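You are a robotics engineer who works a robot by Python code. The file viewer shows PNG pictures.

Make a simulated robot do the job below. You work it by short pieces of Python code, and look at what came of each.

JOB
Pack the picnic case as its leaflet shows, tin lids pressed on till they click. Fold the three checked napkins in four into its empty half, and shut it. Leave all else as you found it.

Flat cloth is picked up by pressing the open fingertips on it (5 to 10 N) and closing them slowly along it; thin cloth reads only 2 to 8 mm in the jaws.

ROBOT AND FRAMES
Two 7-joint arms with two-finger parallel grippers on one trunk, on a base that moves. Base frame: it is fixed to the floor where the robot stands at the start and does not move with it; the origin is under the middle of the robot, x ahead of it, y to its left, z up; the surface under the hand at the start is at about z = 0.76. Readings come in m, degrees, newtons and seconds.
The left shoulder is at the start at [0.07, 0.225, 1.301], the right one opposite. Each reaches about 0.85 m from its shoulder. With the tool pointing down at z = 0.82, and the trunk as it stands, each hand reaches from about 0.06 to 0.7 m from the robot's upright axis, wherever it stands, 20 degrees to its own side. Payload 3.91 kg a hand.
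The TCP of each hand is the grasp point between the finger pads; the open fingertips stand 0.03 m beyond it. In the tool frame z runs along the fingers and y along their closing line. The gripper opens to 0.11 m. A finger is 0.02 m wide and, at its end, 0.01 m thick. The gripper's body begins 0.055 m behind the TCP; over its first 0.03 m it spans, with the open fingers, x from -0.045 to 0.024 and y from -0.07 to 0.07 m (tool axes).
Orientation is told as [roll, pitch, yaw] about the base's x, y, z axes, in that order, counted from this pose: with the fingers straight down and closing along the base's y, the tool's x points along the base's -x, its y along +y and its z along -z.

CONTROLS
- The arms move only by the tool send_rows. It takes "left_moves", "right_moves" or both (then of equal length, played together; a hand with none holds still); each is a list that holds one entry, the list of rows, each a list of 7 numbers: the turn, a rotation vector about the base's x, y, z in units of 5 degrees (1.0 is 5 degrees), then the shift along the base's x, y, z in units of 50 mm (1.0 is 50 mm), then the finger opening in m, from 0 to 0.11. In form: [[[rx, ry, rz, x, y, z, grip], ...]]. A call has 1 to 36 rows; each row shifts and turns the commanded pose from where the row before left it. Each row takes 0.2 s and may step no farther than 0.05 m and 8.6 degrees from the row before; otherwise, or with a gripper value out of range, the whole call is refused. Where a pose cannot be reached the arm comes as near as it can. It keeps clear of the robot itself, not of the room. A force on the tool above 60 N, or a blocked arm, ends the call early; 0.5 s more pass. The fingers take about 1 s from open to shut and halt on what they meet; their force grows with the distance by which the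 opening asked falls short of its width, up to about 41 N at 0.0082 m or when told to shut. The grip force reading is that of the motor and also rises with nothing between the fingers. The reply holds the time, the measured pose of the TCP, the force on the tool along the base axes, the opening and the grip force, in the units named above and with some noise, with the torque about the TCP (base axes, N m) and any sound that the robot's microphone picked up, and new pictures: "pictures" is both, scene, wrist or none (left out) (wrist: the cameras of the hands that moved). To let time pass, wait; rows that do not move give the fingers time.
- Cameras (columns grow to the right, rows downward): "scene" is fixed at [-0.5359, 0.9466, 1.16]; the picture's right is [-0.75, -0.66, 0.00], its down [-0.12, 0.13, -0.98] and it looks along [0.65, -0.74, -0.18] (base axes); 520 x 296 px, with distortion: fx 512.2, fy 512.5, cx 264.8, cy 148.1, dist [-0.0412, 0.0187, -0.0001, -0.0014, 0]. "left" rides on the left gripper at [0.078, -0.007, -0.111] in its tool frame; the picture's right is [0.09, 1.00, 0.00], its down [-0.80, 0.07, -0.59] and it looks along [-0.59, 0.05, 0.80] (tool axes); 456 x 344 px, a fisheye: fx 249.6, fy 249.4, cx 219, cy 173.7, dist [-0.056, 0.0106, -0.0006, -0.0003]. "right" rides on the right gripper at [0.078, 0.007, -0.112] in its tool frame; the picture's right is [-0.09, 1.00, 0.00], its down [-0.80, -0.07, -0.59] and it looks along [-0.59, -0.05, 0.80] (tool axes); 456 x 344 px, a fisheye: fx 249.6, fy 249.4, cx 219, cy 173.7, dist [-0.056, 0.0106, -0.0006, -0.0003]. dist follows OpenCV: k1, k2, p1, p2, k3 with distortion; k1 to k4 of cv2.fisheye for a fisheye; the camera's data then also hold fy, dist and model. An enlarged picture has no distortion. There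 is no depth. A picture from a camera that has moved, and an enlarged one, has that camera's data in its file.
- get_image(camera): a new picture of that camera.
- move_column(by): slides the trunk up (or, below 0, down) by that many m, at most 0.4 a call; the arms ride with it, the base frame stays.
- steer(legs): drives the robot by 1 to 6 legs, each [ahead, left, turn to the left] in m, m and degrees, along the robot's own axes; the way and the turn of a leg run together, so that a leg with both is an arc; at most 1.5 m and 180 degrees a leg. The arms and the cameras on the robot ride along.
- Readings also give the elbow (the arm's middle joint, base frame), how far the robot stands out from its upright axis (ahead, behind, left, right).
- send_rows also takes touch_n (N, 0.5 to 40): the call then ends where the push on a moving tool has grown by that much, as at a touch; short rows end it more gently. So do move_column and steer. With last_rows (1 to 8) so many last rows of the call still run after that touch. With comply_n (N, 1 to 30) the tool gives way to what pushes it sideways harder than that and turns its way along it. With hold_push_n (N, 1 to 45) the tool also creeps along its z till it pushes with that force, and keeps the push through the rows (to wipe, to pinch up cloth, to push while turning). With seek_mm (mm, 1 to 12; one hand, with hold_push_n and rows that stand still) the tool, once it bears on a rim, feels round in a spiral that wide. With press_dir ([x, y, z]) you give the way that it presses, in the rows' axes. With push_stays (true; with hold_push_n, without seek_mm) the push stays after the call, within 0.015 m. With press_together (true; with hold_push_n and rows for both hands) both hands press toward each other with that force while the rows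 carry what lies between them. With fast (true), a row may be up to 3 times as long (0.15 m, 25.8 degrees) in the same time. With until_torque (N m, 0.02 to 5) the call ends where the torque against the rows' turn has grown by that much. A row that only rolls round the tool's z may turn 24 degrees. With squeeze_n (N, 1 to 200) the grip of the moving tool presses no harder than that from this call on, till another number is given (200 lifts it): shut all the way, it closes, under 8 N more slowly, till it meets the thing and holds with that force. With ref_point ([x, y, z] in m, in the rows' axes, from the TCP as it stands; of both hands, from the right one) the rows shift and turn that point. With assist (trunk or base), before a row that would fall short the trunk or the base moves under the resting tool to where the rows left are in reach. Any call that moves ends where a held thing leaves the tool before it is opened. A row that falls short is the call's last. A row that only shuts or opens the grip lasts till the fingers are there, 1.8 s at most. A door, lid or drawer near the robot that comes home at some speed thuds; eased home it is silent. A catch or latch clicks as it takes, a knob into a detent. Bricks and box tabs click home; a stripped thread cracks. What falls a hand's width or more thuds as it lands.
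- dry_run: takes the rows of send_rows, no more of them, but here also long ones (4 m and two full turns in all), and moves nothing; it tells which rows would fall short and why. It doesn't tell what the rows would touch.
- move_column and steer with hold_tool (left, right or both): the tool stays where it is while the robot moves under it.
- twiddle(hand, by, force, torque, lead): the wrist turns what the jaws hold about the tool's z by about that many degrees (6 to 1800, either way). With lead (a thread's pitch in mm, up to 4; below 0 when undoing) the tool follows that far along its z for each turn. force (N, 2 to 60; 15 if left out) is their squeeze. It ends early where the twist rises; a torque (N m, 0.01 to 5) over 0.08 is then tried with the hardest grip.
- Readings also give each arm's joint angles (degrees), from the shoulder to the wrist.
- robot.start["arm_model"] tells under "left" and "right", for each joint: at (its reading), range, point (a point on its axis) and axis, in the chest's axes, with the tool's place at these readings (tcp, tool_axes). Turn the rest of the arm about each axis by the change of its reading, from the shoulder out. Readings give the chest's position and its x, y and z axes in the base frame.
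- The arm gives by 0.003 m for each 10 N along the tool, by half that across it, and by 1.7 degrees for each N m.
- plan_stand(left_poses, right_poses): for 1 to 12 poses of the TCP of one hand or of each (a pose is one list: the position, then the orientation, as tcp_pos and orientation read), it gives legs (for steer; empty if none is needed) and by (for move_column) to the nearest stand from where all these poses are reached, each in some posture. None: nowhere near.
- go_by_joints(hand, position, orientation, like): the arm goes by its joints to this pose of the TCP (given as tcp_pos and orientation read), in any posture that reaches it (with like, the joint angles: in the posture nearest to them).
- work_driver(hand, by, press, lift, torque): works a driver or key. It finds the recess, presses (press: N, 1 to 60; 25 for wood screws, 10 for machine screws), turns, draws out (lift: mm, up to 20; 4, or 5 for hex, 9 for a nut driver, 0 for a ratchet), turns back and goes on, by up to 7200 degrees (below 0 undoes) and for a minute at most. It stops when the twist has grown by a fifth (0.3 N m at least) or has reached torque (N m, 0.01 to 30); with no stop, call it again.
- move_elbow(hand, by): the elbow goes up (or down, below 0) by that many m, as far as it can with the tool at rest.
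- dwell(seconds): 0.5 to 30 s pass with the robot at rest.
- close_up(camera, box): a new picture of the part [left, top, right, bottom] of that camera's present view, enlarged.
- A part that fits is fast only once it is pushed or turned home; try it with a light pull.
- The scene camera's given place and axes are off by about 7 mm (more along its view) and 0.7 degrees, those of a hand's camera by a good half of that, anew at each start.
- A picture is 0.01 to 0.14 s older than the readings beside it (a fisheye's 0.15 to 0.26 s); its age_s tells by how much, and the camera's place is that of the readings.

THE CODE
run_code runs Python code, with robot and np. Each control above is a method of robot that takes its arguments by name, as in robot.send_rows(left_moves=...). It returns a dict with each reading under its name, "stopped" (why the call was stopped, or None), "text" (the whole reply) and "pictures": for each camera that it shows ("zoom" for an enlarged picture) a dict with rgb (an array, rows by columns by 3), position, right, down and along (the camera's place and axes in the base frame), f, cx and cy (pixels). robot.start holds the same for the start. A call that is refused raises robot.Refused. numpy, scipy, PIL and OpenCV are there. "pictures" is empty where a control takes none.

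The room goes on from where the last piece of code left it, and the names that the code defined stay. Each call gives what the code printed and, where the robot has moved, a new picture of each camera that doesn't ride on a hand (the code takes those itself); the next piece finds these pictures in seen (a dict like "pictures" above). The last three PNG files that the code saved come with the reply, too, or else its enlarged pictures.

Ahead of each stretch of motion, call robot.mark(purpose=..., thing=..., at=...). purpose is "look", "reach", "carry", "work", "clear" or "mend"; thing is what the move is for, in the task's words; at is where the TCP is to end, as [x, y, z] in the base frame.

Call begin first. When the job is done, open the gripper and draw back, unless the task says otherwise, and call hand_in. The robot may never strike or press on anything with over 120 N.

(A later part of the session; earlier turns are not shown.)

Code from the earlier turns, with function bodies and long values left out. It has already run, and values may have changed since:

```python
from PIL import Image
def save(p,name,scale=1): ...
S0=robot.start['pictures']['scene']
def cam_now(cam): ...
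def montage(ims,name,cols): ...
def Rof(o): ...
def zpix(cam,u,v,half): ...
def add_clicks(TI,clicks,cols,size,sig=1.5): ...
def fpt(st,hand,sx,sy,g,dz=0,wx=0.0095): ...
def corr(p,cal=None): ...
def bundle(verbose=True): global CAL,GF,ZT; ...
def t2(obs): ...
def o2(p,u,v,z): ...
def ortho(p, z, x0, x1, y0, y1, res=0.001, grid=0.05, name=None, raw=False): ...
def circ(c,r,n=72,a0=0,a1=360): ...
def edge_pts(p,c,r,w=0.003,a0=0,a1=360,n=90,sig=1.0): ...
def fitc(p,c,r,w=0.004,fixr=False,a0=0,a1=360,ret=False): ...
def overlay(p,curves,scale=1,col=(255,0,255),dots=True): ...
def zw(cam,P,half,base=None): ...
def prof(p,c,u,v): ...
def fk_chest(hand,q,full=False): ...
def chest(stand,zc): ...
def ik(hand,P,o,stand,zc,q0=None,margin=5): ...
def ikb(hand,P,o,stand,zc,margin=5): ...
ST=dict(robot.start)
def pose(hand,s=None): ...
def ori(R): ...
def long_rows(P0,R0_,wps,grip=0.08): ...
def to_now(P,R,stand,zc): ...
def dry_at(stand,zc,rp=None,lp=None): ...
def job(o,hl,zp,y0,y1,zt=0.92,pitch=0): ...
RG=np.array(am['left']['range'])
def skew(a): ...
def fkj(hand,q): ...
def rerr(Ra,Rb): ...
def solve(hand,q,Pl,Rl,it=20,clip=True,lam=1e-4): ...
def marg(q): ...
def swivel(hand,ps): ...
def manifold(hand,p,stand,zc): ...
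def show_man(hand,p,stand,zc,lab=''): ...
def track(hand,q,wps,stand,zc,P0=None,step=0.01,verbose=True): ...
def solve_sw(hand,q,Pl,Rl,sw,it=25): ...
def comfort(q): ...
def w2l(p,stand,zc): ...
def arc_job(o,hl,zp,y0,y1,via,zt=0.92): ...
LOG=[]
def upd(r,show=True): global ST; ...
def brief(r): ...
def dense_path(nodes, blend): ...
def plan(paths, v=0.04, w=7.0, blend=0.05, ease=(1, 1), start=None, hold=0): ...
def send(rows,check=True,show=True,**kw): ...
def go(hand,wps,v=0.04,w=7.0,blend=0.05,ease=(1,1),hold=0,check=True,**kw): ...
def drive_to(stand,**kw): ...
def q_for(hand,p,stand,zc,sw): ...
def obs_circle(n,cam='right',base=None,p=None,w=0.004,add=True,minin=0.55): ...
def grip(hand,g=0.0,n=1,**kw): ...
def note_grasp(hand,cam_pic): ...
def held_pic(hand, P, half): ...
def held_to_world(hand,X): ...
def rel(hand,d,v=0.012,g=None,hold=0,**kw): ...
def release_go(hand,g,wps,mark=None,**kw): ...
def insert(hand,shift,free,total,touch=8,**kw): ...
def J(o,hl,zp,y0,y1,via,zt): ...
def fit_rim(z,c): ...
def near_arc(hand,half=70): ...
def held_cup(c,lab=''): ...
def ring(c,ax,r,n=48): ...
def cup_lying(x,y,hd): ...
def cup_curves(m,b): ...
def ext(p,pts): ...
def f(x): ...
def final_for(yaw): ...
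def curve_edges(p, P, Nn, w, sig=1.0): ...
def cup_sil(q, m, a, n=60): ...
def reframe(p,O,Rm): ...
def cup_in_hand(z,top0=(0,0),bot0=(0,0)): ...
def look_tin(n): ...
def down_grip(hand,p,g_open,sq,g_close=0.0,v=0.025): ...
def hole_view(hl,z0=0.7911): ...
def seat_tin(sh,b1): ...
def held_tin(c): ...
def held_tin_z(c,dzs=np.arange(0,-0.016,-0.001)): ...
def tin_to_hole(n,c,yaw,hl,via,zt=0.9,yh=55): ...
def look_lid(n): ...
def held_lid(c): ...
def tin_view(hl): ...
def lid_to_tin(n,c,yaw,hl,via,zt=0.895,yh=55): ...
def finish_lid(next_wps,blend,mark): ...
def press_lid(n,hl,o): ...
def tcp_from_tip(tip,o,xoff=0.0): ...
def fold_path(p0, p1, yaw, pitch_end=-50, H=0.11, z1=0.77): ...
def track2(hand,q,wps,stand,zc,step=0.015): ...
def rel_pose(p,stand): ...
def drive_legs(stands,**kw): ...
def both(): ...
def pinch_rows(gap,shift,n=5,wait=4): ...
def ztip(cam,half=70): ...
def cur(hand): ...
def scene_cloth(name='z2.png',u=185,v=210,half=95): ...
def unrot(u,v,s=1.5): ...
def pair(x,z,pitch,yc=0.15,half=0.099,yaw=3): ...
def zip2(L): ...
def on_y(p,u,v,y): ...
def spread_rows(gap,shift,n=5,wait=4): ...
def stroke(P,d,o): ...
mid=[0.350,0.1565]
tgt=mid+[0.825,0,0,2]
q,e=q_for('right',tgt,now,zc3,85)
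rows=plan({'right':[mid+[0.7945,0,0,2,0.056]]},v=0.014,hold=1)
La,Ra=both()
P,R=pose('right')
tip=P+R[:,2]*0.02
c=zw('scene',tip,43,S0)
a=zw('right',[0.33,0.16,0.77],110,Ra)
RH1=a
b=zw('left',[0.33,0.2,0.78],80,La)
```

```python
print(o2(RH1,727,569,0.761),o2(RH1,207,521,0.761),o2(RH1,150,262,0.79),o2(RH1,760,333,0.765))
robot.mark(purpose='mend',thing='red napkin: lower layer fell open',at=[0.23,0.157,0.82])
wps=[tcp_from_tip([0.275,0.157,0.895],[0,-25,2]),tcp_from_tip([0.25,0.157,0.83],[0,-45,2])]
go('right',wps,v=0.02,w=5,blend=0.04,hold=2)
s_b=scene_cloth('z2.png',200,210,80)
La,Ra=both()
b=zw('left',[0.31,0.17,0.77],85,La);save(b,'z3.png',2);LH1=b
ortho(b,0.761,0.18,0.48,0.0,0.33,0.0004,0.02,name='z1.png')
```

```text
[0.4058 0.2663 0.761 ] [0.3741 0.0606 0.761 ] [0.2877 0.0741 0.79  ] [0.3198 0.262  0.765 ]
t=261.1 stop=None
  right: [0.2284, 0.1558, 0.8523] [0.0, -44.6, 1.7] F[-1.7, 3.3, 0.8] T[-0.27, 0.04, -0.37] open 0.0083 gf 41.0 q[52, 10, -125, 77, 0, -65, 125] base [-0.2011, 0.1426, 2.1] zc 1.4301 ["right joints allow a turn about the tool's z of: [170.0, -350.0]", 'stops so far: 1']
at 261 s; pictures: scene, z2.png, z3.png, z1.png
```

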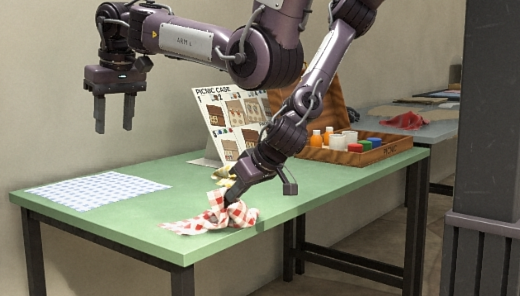

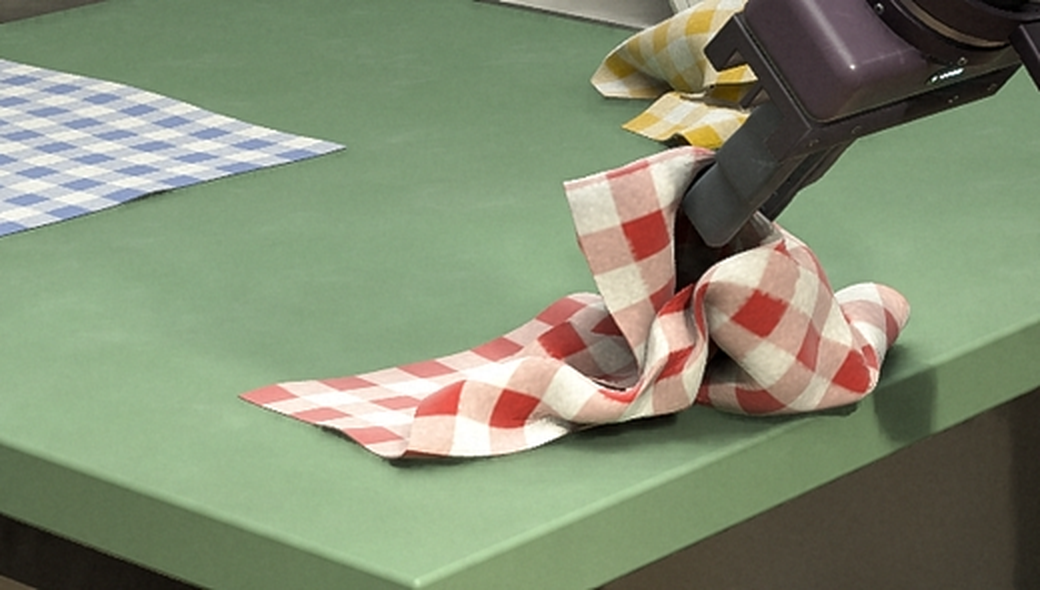

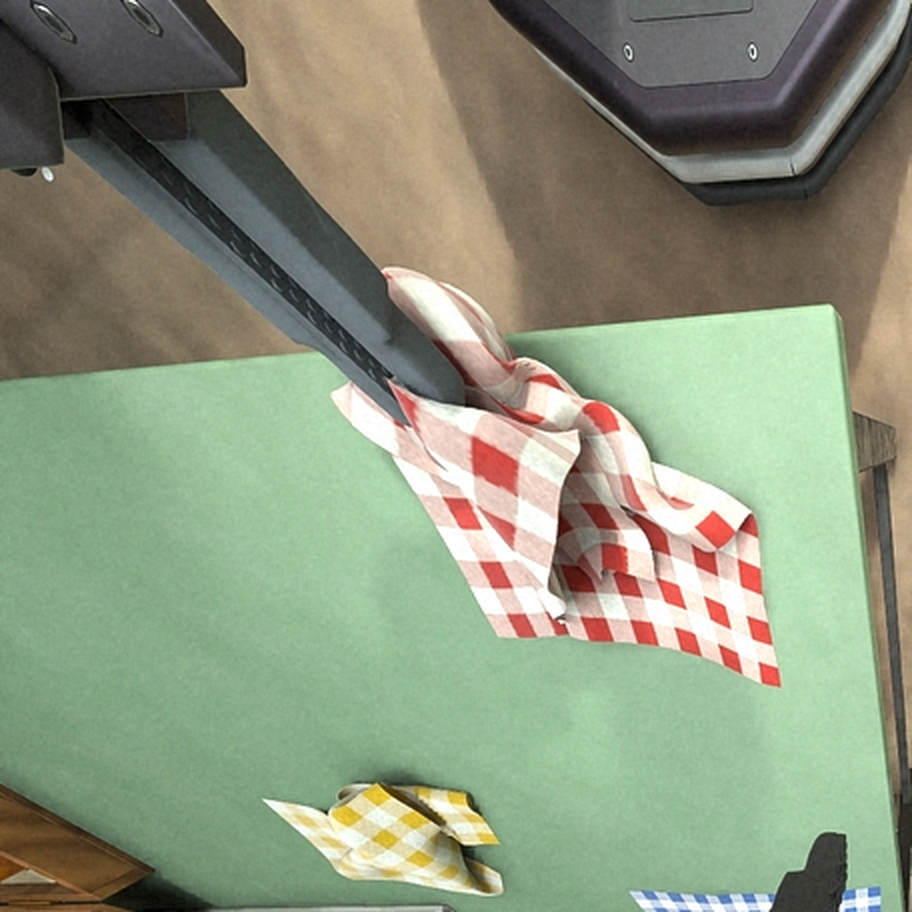

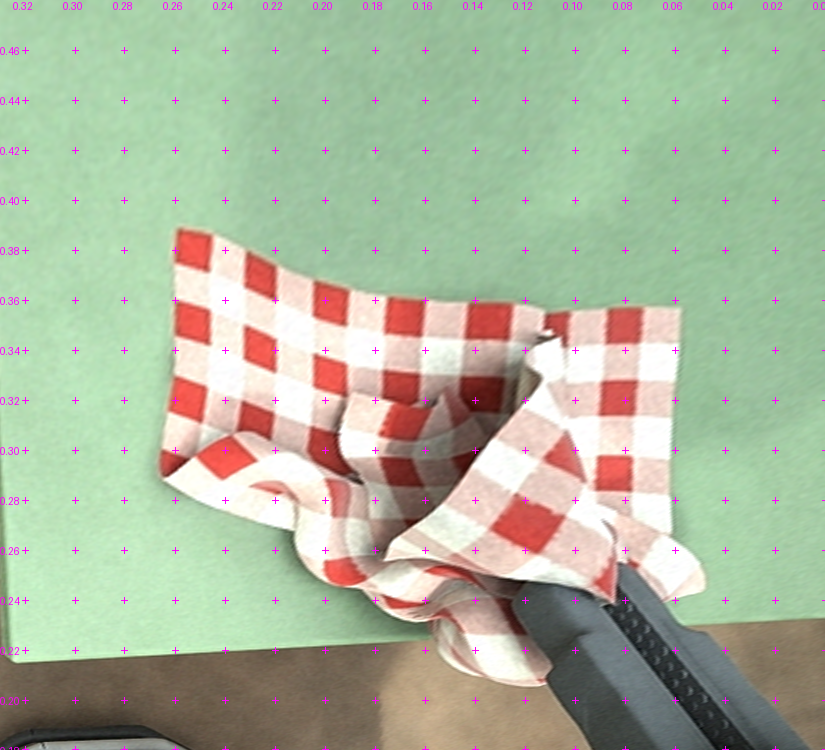

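```python
L,R=both()
save(L,'L.png',2); save(R,'R.png',2)
```

```text
at 261 s; pictures: L.png, R.png
```

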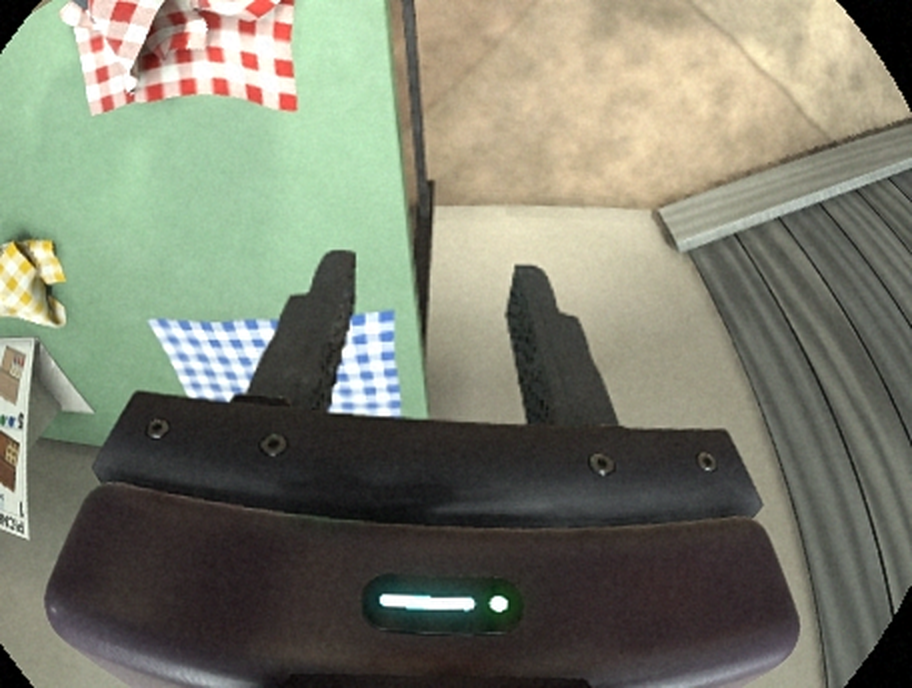

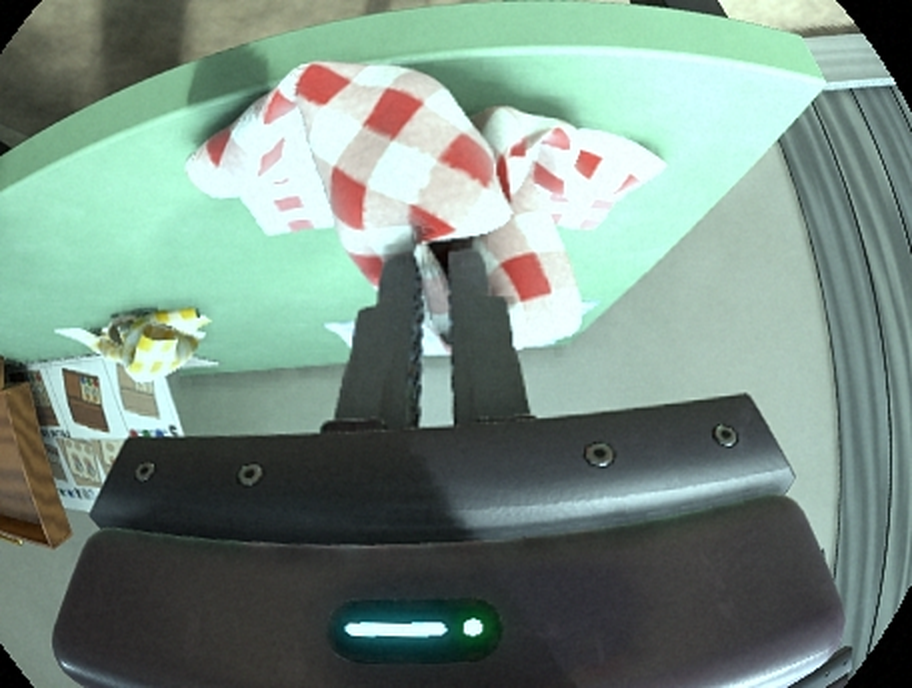

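```python
z=scene_cloth('z2.png')
zl=zw('left',[0.32,0.16,0.77],75,base=L)
save(zl,'zl.png',2)
im=ortho(zl,0.762,0.18,0.45,0.0,0.33,res=0.0004,grid=0.05,name='o.png')
print(ST.keys()); print(pose('left'),cur('left'),cur('right'))
```

```text
dict_keys(['stopped', 'text', 'clock', 'left_tcp_pos', 'left_orientation', 'left_wrist_force', 'left_ft_torque', 'left_opening', 'left_grasp_force', 'left_joint angles', 'left_elbow', 'right_tcp_pos', 'right_orientation', 'right_wrist_force', 'right_ft_torque', 'right_opening', 'right_grasp_force', 'right_joint angles', 'right_elbow', 'trunk travel left (down, up)', 'robot x, y, heading', 'stands out', 'chest position', 'chest axes', 'pictures', 'arm_model', "left joints allow a turn about the tool's z of", 'stops so far', 'stopped in row 3 (left hand)', "right joints allow a turn about the tool's z of", 'stopped in row 5 (right hand)', 'left_mean force', 'right_mean force', 'stopped in row 7 (right hand)', 'stopped in row 6 (right hand)', 'stopped in row 8 (right hand)', 'heard'])
(array([0.3598, 0.3724, 1.0257]), array([[-0.9763,  0.0826,  0.2001],
       [ 0.0803,  0.9966, -0.02  ],
       [-0.2011, -0.0034, -0.9796]])) [0.3598, 0.3724, 1.0257, -0.2, -11.6, -4.7] [0.2284, 0.1558, 0.8523, 0.0, -44.6, 1.7]
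at 261 s; pictures: z2.png, zl.png, o.png
```

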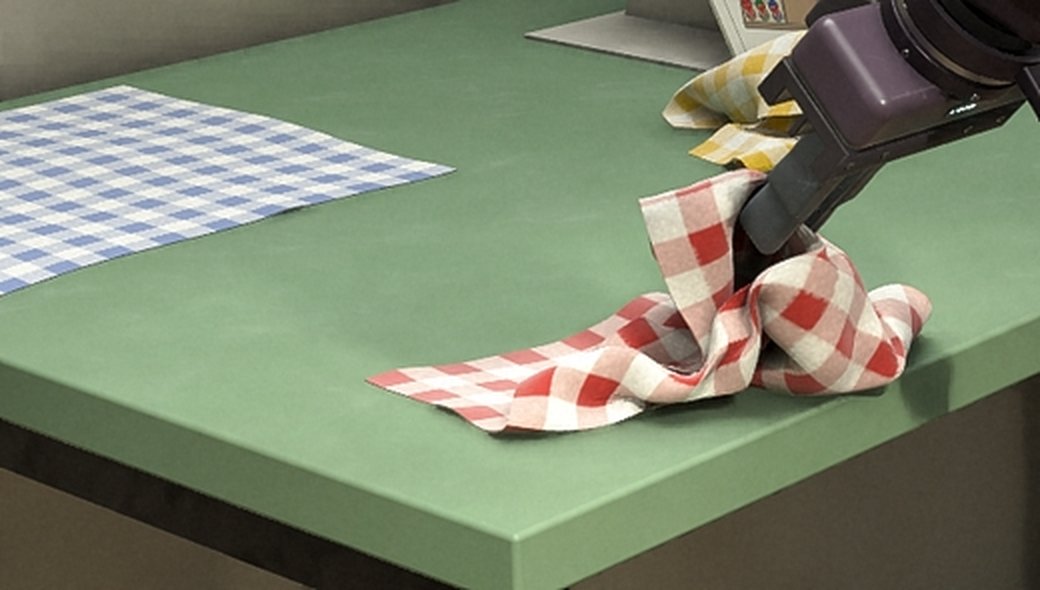

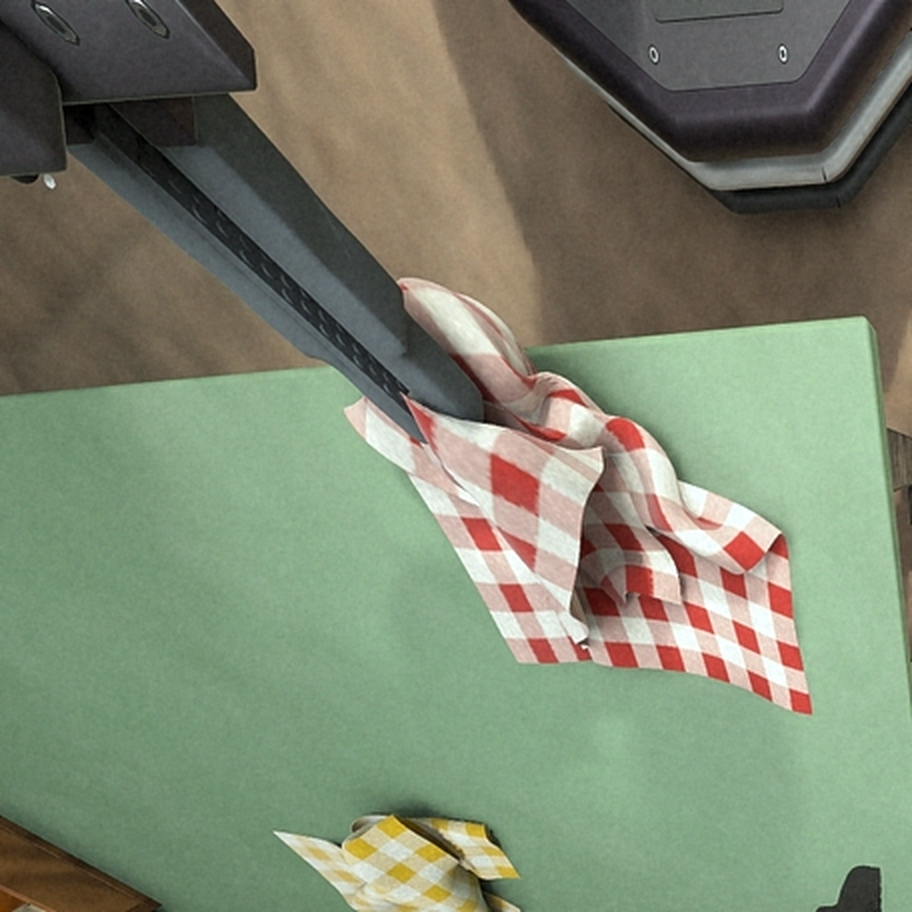

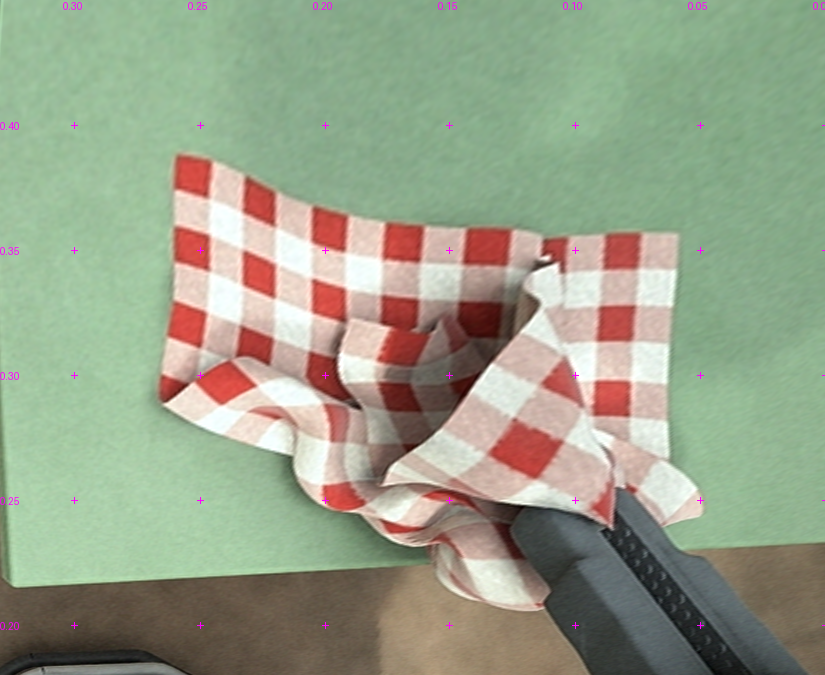

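```python
print(RG.T)
def Rzx(z,x):
    z=np.array(z,float);z/=np.linalg.norm(z);x=np.array(x,float);x-=z*(x@z);x/=np.linalg.norm(x);return np.stack([x,np.cross(z,x),z],1)
def side_pose(tip,az,tilt,cam):
    # az: azimuth of the pointing direction, tilt: below the horizontal, cam: +1 camera to the left of the pointing direction, -1 right
    a=np.radians(az);t=np.radians(tilt);z=[np.cos(a)*np.cos(t),np.sin(a)*np.cos(t),-np.sin(t)];x=cam*np.array([-np.sin(a),np.cos(a),0])
    R=Rzx(z,x);return list(np.array(tip)-R[:,2]*0.03)+list(ori(R))
def all_ik(hand,p,stand,zc,sws=(0,20,40,60,80,100,120,140),n=12,seed=0):
    rng=np.random.default_rng(seed);c,Rc=chest(stand,zc);Pl=Rc.T@(np.array(p[:3])-c);Rl=Rc.T@Rof(p[3:6]);out=[]
    for sw in sws:
        best=None
        for k in range(n):
            s=RG[:,0]+rng.random(7)*(RG[:,1]-RG[:,0])
            q,e,ps=solve_sw(hand,s,Pl,Rl,sw,40);q=(q+180)%360-180
            if e<1e-3 and marg(q).min()>0 and (best is None or marg(q).min()>marg(best).min()): best=q
        if best is not None: out.append((sw,np.round(best).astype(int).tolist(),int(marg(best).min())))
    return out
import warnings; warnings.filterwarnings('ignore')
for stand,zc in [((-0.2,0.143,2.1),1.28),((-0.2,0.143,2.1),1.15),((-0.15,0.2,2.1),1.2)]:
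  for cam in(1,-1):
    p=side_pose([0.335,0.336,0.762],-87,20,cam)
    print(stand,zc,cam,all_ik('left',p,stand,zc,n=6))
```

```text
[[ -66.  -23. -147.    2.  -84. -115. -172.]
 [ 170.  147.  147.  144.   84.  115.  172.]]
(-0.2, 0.143, 2.1) 1.28 1 []
(-0.2, 0.143, 2.1) 1.28 -1 []
(-0.2, 0.143, 2.1) 1.15 1 [(100, [54, 39, -68, 44, -72, 53, -93], 12), (120, [73, 46, -124, 62, 18, 64, -23], 23)]
(-0.2, 0.143, 2.1) 1.15 -1 [(100, [54, 38, -68, 44, -73, 53, 86], 11)]
(-0.15, 0.2, 2.1) 1.2 1 [(80, [36, 38, -50, 58, -68, 37, -92], 16), (100, [49, 47, -84, 69, -32, 51, -65], 52), (120, [68, 45, -125, 70, 18, 53, -29], 21)]
(-0.15, 0.2, 2.1) 1.2 -1 [(80, [36, 38, -50, 58, -68, 37, 88], 16), (100, [49, 47, -84, 68, -32, 51, 115], 52)]
at 261 s; pictures: none, as the robot has not moved
```

```python
for r in LOG[-26:]:
    if 'left_tcp_pos' in r:
        print(round(r.get('clock',0)), 'L',np.round(r['left_tcp_pos'],3),np.round(r['left_orientation']),r['left_opening'],np.round(r['left_joint angles']).astype(int),'| R',np.round(r['right_tcp_pos'],3),np.round(r['right_orientation']),r['right_opening'],np.round(r['right_joint angles']).astype(int),round(r['chest position'][2],2),np.round(r['robot x, y, heading'],2))
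```

```text
188 L [0.631 0.174 0.925] [ 0.  0. 15.] 0.04 [ 59  10 -64  41 -77 -34 110] | R [ 0.693 -0.048  0.925] [-0. -0. 16.] 0.0403 [ 64  13 -77  44 -75 -22 114] 1.39 [ 0.1  -0.08 15.2 ]
192 L [0.522 0.277 0.924] [-0.  0.  2.] 0.04 [ 59  10 -64  41 -76 -34 110] | R [0.531 0.046 0.925] [-0. -0.  2.] 0.0403 [ 64  13 -77  44 -75 -22 114] 1.39 [-0.05  0.15  2.  ]
193 L [0.522 0.275 0.816] [ 0. -0.  2.] 0.04 [ 60  10 -64  41 -77 -33 110] | R [0.53  0.044 0.815] [-0. -0.  2.] 0.0403 [ 64  13 -76  44 -75 -23 114] 1.28 [-0.05  0.15  1.9 ]
195 L [0.532 0.278 0.792] [0. 0. 3.] 0.04 [ 60   6 -66  30 -71 -31 103] | R [0.543 0.042 0.792] [-0.  0.  3.] 0.0403 [ 64   7 -78  31 -70 -20 106] 1.28 [-0.05  0.15  1.9 ]
197 L [0.533 0.26  0.791] [0. 0. 3.] 0.0023 [ 61   2 -66  25 -70 -32 102] | R [0.543 0.061 0.791] [-0.  0.  3.] 0.0018 [ 64   3 -78  26 -70 -20 105] 1.28 [-0.05  0.15  1.9 ]
202 L [0.306 0.254 0.868] [  0. -34.   3.] 0.0023 [ 46  42 -89 123 -58 -76 147] | R [0.315 0.054 0.868] [  0. -34.   3.] 0.0018 [ 54  46 -99 125 -48 -71 142] 1.28 [-0.05  0.15  1.9 ]
205 L [0.309 0.255 0.868] [  0. -34.   3.] 0.0023 [ 58  36 -87 101 -50 -56 133] | R [0.318 0.056 0.868] [  0. -34.   3.] 0.0018 [ 62  39 -92 102 -46 -52 131] 1.28 [-0.2   0.14  2.1 ]
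211 L [0.242 0.251 0.793] [ -0. -85.   3.] 0.0023 [ -6  14 -56  75  59   9  27] | R [0.251 0.053 0.793] [  0. -85.   2.] 0.0018 [  22   21 -105   68   84  -24   48] 1.28 [-0.2   0.14  2.1 ]
213 L [0.243 0.251 0.793] [ -0. -85.   3.] 0.0403 [ -6  14 -56  75  58   9  27] | R [0.25  0.052 0.793] [  1. -85.   2.] 0.0398 [  22   21 -105   68   84  -24   48] 1.28 [-0.2   0.14  2.1 ]
215 L [0.202 0.281 0.883] [  0. -45.   3.] 0.0403 [-13  28 -47 122  50 -53   5] | R [0.211 0.052 0.883] [ -0. -45.   3.] 0.0398 [ 14  41 -77 120  56 -63  26] 1.28 [-0.2   0.14  2.1 ]
217 L [0.307 0.249 0.798] [  0. -20.   3.] 0.0351 [  5   1 -27  88  24 -73   4] | R [0.3   0.048 0.799] [  0. -20.   3.] 0.0338 [  3   9 -24  94  -6 -74  30] 1.28 [-0.2   0.14  2.1 ]
219 L [0.306 0.248 0.798] [  0. -20.   3.] 0.0018 [  5   1 -27  88  24 -73   4] | R [0.3   0.048 0.799] [  0. -20.   3.] 0.0021 [  3   9 -24  94  -6 -74  30] 1.28 [-0.2   0.14  2.1 ]
222 L [0.447 0.247 1.085] [  0. -70.   3.] 0.0018 [ 23   8 -38 101  38 -52   2] | R [0.458 0.05  1.085] [ -0. -70.   3.] 0.0021 [ 28  26 -42 105  21 -56  29] 1.28 [-0.2   0.14  2.1 ]
228 L [0.275 0.248 0.942] [  0. -55.   3.] 0.0018 [ -1  18 -50 117  57 -51  -5] | R [0.285 0.05  0.942] [  0. -55.   3.] 0.0021 [ 10  36 -60 120  49 -58  19] 1.28 [-0.2   0.14  2.1 ]
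231 L [0.359 0.248 0.829] [ -0. -15.   3.] 0.0018 [ 16  -5 -22  79  26 -80  -2] | R [0.37  0.05  0.829] [  0. -15.   3.] 0.0021 [ 16   0 -17  81  -5 -81  21] 1.28 [-0.2   0.14  2.1 ]
233 L [0.393 0.259 0.799] [ 0. -5.  3.] 0.0018 [ 29 -10 -13  56  20 -81  -3] | R [0.405 0.06  0.796] [-0. -5.  3.] 0.0021 [ 30  -5 -13  56  -6 -81  18] 1.28 [-0.2   0.14  2.1 ]
235 L [0.392 0.279 0.792] [-0. -5.  3.] 0.0421 [ 28  -8 -11  57  19 -81  -4] | R [0.407 0.04  0.794] [-0. -5.  3.] 0.0416 [ 30  -4 -11  56  -7 -81  17] 1.28 [-0.2   0.14  2.1 ]
238 L [0.389 0.339 0.855] [ 0. -5.  3.] 0.0421 [ 26  -2  -9  71  18 -92  -8] | R [ 0.409 -0.019  0.856] [-0. -5.  3.] 0.0416 [ 27  -1  -3  70 -11 -92  13] 1.28 [-0.2   0.14  2.1 ]
241 L [0.365 0.244 0.797] [  0.  -0. -34.] 0.0489 [ 26  -8 -15  60   3 -87 -23] | R [ 0.409 -0.019  0.856] [-0. -5.  3.] 0.0416 [ 27  -1  -3  70 -11 -92  13] 1.28 [-0.2   0.14  2.1 ]
243 L [0.376 0.259 0.792] [  0.  -0. -34.] 0.0874 [ 28  -7 -13  57   2 -85 -24] | R [ 0.409 -0.02   0.856] [-0. -5.  3.] 0.0416 [ 27  -1  -3  70 -11 -92  13] 1.28 [-0.2   0.14  2.1 ]
246 L [0.359 0.372 0.876] [ -0. -12.  -5.] 0.0494 [ 16  -1  -2  88  11 -92 -15] | R [ 0.409 -0.019  0.856] [-0. -5.  3.] 0.0416 [ 27  -1  -3  70 -11 -92  13] 1.28 [-0.2   0.14  2.1 ]
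249 L [0.359 0.373 0.876] [ -0. -12.  -5.] 0.0494 [ 16  -1  -2  88  11 -92 -15] | R [0.35  0.156 0.824] [-0.  0.  2.] 0.0416 [ 61  -2 -68  37 -78 -35 120] 1.28 [-0.2   0.14  2.1 ]
250 L [0.359 0.373 0.876] [ -0. -12.  -5.] 0.0494 [ 16  -1  -2  88  11 -92 -15] | R [0.35  0.156 0.795] [0. 0. 2.] 0.0556 [ 59  -4 -69  32 -72 -34 114] 1.28 [-0.2   0.14  2.1 ]
255 L [0.359 0.373 0.876] [ -0. -12.  -5.] 0.0494 [ 16  -1  -2  88  11 -92 -15] | R [0.351 0.158 0.792] [ 0. -0.  2.] 0.0088 [ 59  -5 -69  30 -70 -34 113] 1.28 [-0.2   0.14  2.1 ]
257 L [0.36  0.372 1.025] [ -0. -12.  -5.] 0.0494 [ 16  -1  -3  88  11 -92 -15] | R [0.351 0.157 0.936] [ 0. -0.  2.] 0.0083 [ 59  -4 -70  30 -70 -34 113] 1.43 [-0.2   0.14  2.1 ]
261 L [0.36  0.372 1.026] [ -0. -12.  -5.] 0.0494 [ 16  -1  -3  88  11 -92 -15] | R [0.228 0.156 0.852] [  0. -45.   2.] 0.0083 [  52   10 -125   77    0  -65  125] 1.43 [-0.2   0.14  2.1 ]
at 261 s; pictures: none, as the robot has not moved
```

```python
robot.mark(purpose='mend',thing='red napkin',at=[0.335,0.075,0.98])
SHOW=['right']
r=go('right',[[0.246,0.168,0.835,0,-42,2,0.0]],v=0.02)
r=grip('right',0.04)
r=go('right',[[0.205,0.166,0.885,0,-42,2,0.04],[0.25,0.11,0.97,0,-20,2,0.04],[0.335,0.075,0.98,0,0,2,0.04]],v=0.04,hold=1)
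L,R=both()
z=scene_cloth('z2.png')
zl=zw('left',[0.32,0.16,0.77],75,base=L)
im=ortho(zl,0.762,0.18,0.45,0.0,0.33,res=0.0005,grid=0.05)
zr=zw('right',[0.32,0.13,0.77],100,base=R)
im2=ortho(zr,0.762,0.18,0.45,0.0,0.33,res=0.0005,grid=0.05)
montage([im,im2],'o.png',2)
```

```text
t=262.0 stop=None
  right: [0.2452, 0.1685, 0.8348] [-0.2, -42.3, 2.3] F[-2.1, 0.4, 0.7] T[0.0, -0.21, -0.19] open 0.0083 gf 41.3 q[49, 8, -121, 70, -4, -59, 124] base [-0.2011, 0.1427, 2.1] zc 1.4301 ["right joints allow a turn about the tool's z of: [160.0, -340.0]", 'stops so far: 1']
t=262.9 stop=None
  right: [0.2453, 0.1683, 0.8352] [-0.2, -42.3, 2.4] F[-1.8, 0.4, 0.3] T[0.01, -0.22, -0.2] open 0.0403 gf 0.1 q[49, 8, -121, 70, -4, -59, 124] base [-0.2011, 0.1427, 2.1] zc 1.4301 ["right joints allow a turn about the tool's z of: [160.0, -340.0]", 'stops so far: 1']
t=265.4 stop=None
  right: [0.3358, 0.0749, 0.98] [-0.2, -0.1, 1.9] F[-2.0, -0.7, 1.8] T[-0.08, -0.17, -0.11] open 0.0403 gf 0.1 q[56, 15, -66, 58, -83, -35, 124] base [-0.2011, 0.1426, 2.1] zc 1.431 ["right joints allow a turn about the tool's z of: [50.0, -340.0]", 'stops so far: 1']
at 265 s; pictures: scene, z2.png, o.png
```

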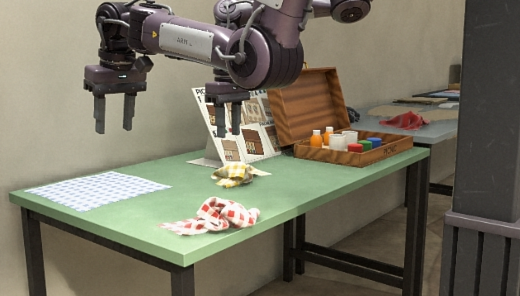

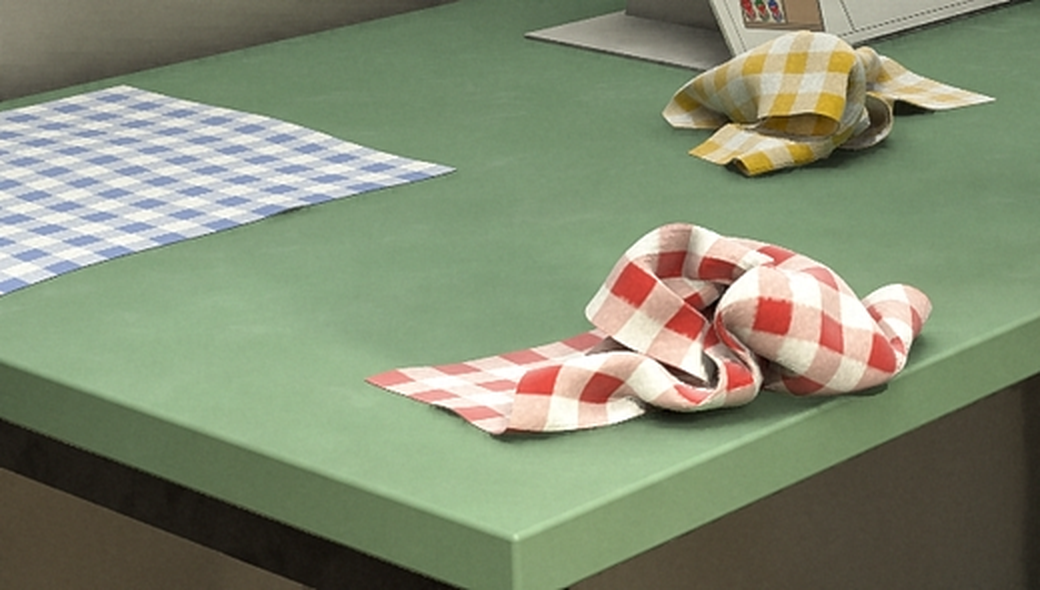

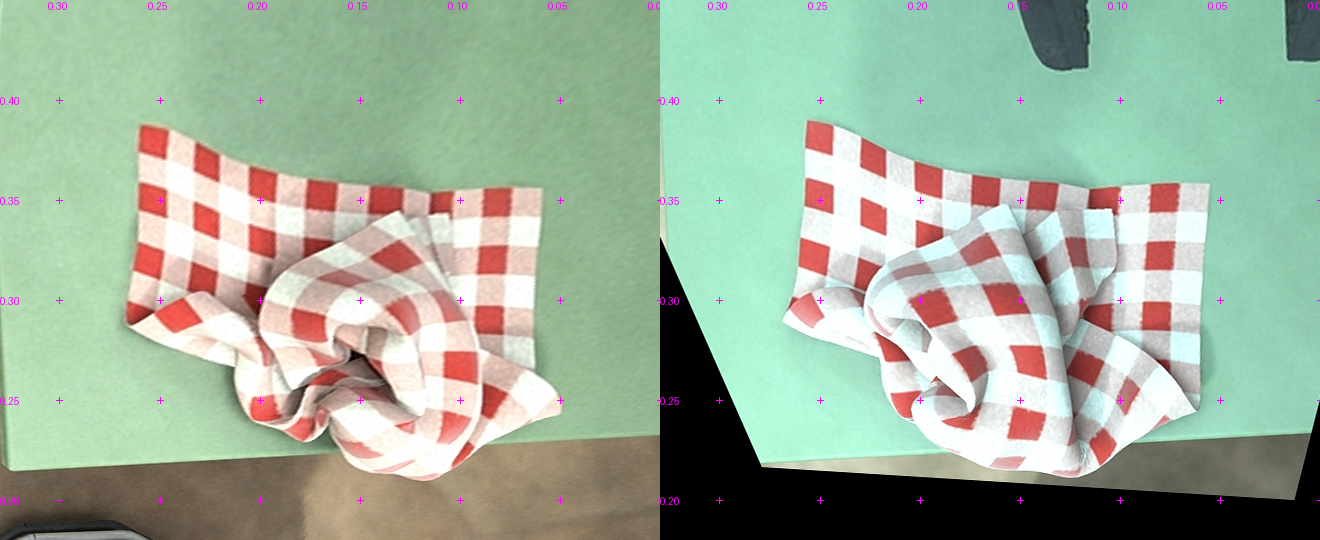

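```python
a=zw('right',[0.335,0.10,0.765],32,base=R); save(a,'a.png',2)
b=zw('left',[0.335,0.10,0.765],30,base=L); save(b,'b.png',2)
c=zw('right',[0.30,0.15,0.78],75,base=R); save(c,'c.png',2)
```

```text
at 265 s; pictures: a.png, b.png, c.png
```

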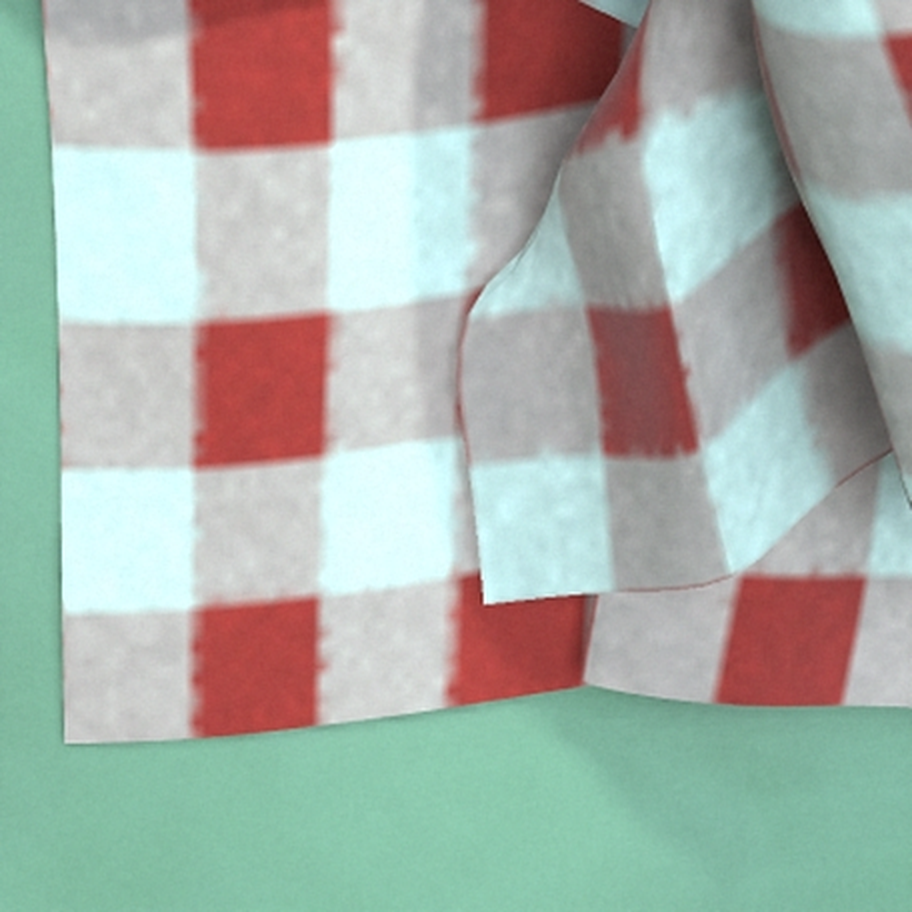

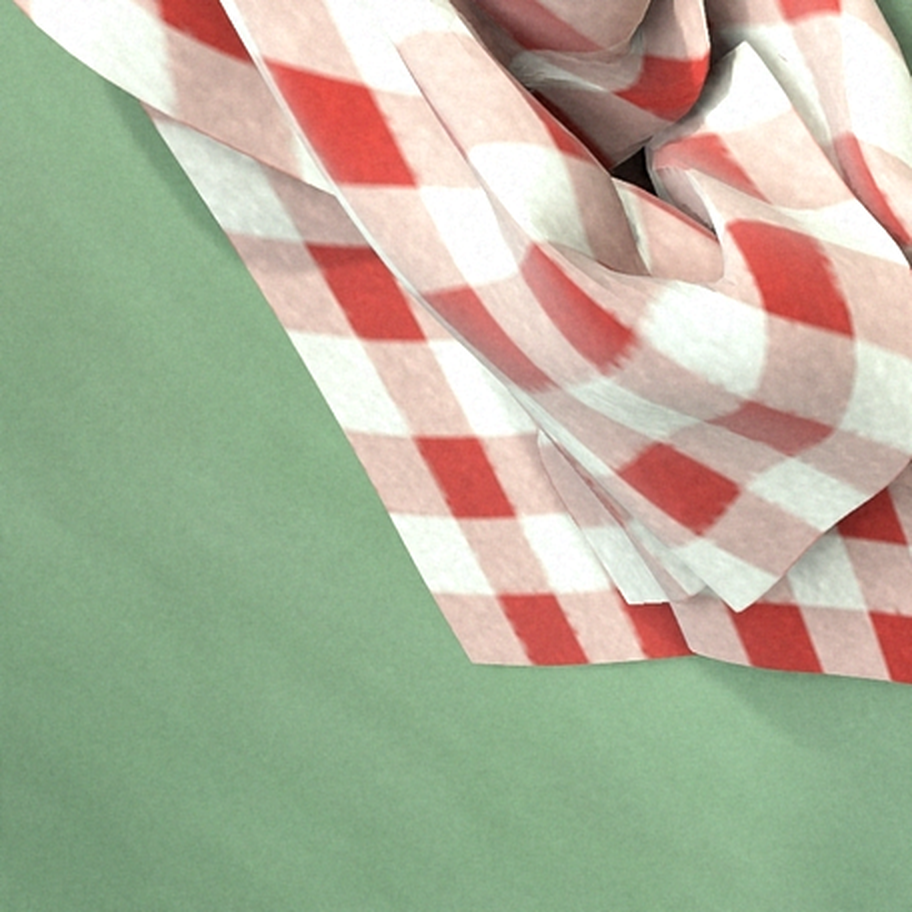

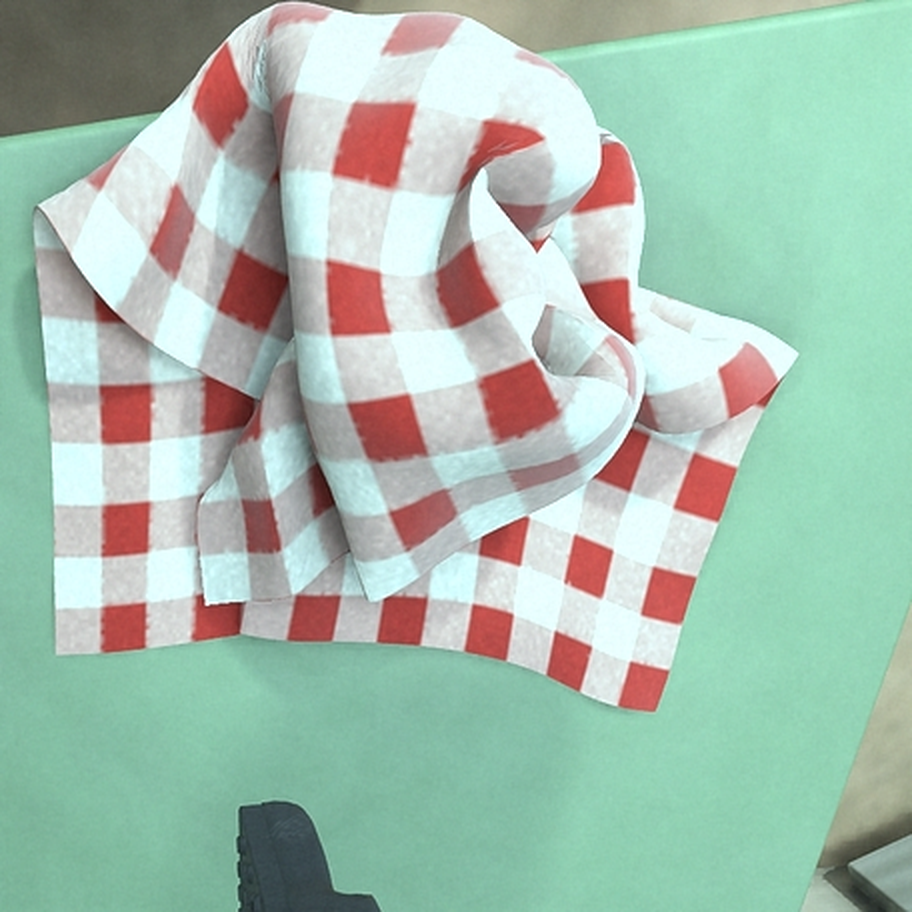

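```python
robot.mark(purpose='reach',thing='red napkin',at=[0.353,0.080,0.7925])
r=upd(robot.move_column(by=-0.15))
R=cam_now('right');R['cam']='right'
zr=zw('right',[0.345,0.09,0.765],60,base=R)
im2=ortho(zr,0.763,0.29,0.40,0.02,0.15,res=0.0002,grid=0.01,name='o.png'); save(zr,'a.png',2)
```

```text
t=267.7 stop=None
  right: [0.3357, 0.0749, 0.8308] [0.2, 0.1, 1.9] F[-1.4, 1.2, 0.7] T[-0.4, -0.17, -0.02] open 0.0403 gf 0.1 q[57, 15, -66, 58, -83, -34, 124] base [-0.2011, 0.1427, 2.1] zc 1.2806 ['stops so far: 1']
at 268 s; pictures: scene, o.png, a.png
```

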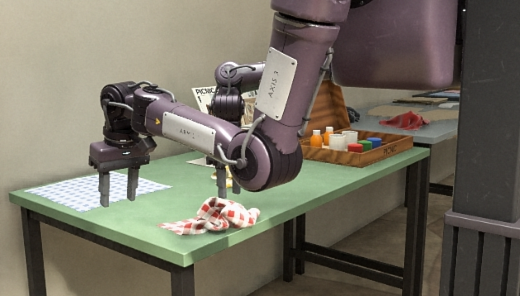

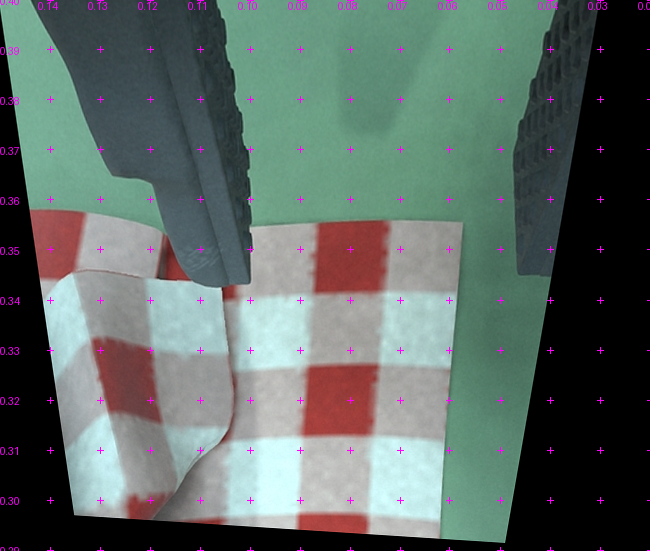

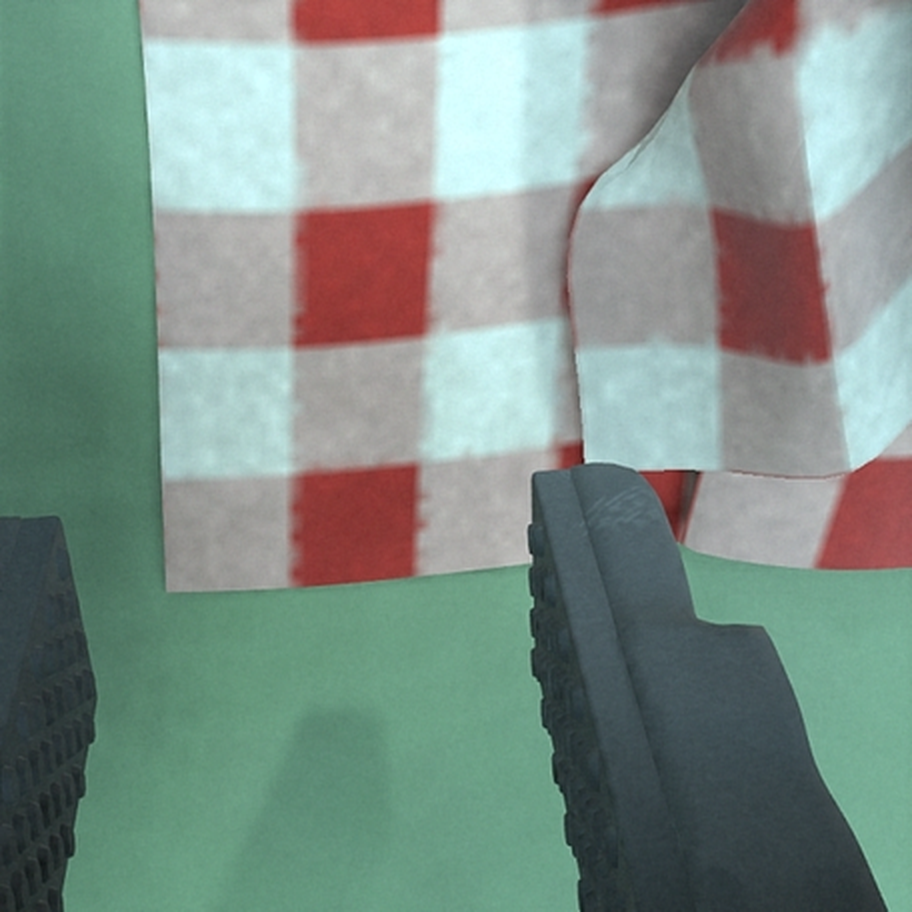

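```python
r=go('right',[[0.351,0.079,0.805,0,0,1,0.033],[0.351,0.079,0.7925,0,0,1,0.033]],v=0.02,blend=0.01)
robot.mark(purpose='work',thing='red napkin',at=[0.351,0.079,0.791])
r=send({'right':pinch_rows(0.033,(0,0))},check=False,hold_push_n=7)
a=ztip('right',60); save(a,'a.png',2)
```

```text
t=269.1 stop=None
  right: [0.3514, 0.079, 0.7919] [-0.1, 0.0, 0.9] F[-1.4, 0.4, 3.4] T[0.0, -0.21, 0.02] open 0.0335 gf 0.1 q[56, 10, -68, 46, -74, -33, 116] base [-0.2011, 0.1427, 2.1] zc 1.2806 ["right joints allow a turn about the tool's z of: [170.0, -330.0]", 'stops so far: 1']
t=272.8 stop=None
  right: [0.3512, 0.079, 0.7914] [-0.1, -0.2, 0.9] F[0.3, -1.4, 7.6] T[0.27, -0.04, -0.18] open 0.0 gf 25.2 q[56, 10, -68, 46, -74, -33, 116] base [-0.2011, 0.1427, 2.1] zc 1.2806 ["right joints allow a turn about the tool's z of: [170.0, -330.0]", 'stops so far: 1']
at 273 s; pictures: scene, a.png
```

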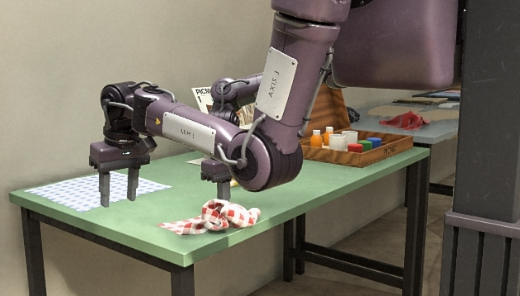

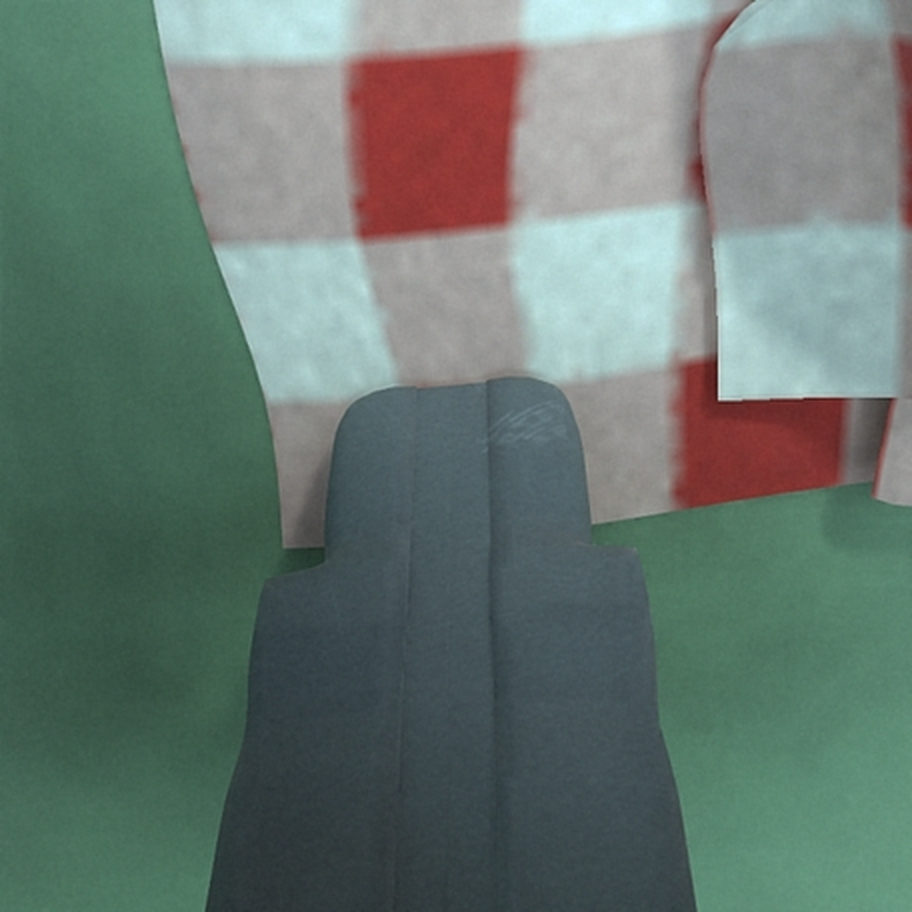

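```python
robot.mark(purpose='mend',thing='red napkin',at=[0.353,0.034,0.791])
rows=[[0,0,0,0.01,-0.15,0,0.0]]*6+[[0,0,0,0,0,0,0.0]]
r=send({'right':rows},check=False,hold_push_n=6)
R=cam_now('right');R['cam']='right'
zr=zw('right',[0.335,0.07,0.765],85,base=R)
im2=ortho(zr,0.763,0.27,0.39,-0.01,0.16,res=0.0002,grid=0.01,name='o.png'); save(zr,'a.png',2)
```

```text
t=274.4 stop=None
  right: [0.3549, 0.0349, 0.7914] [0.1, -0.1, 0.9] F[-1.2, 3.3, 6.9] T[-0.13, -0.04, -0.24] open 0.0 gf 24.6 q[56, 16, -67, 50, -74, -32, 114] base [-0.2011, 0.1427, 2.1] zc 1.2806 ["right joints allow a turn about the tool's z of: [200.0, -330.0]", 'stops so far: 1']
at 274 s; pictures: scene, o.png, a.png
```

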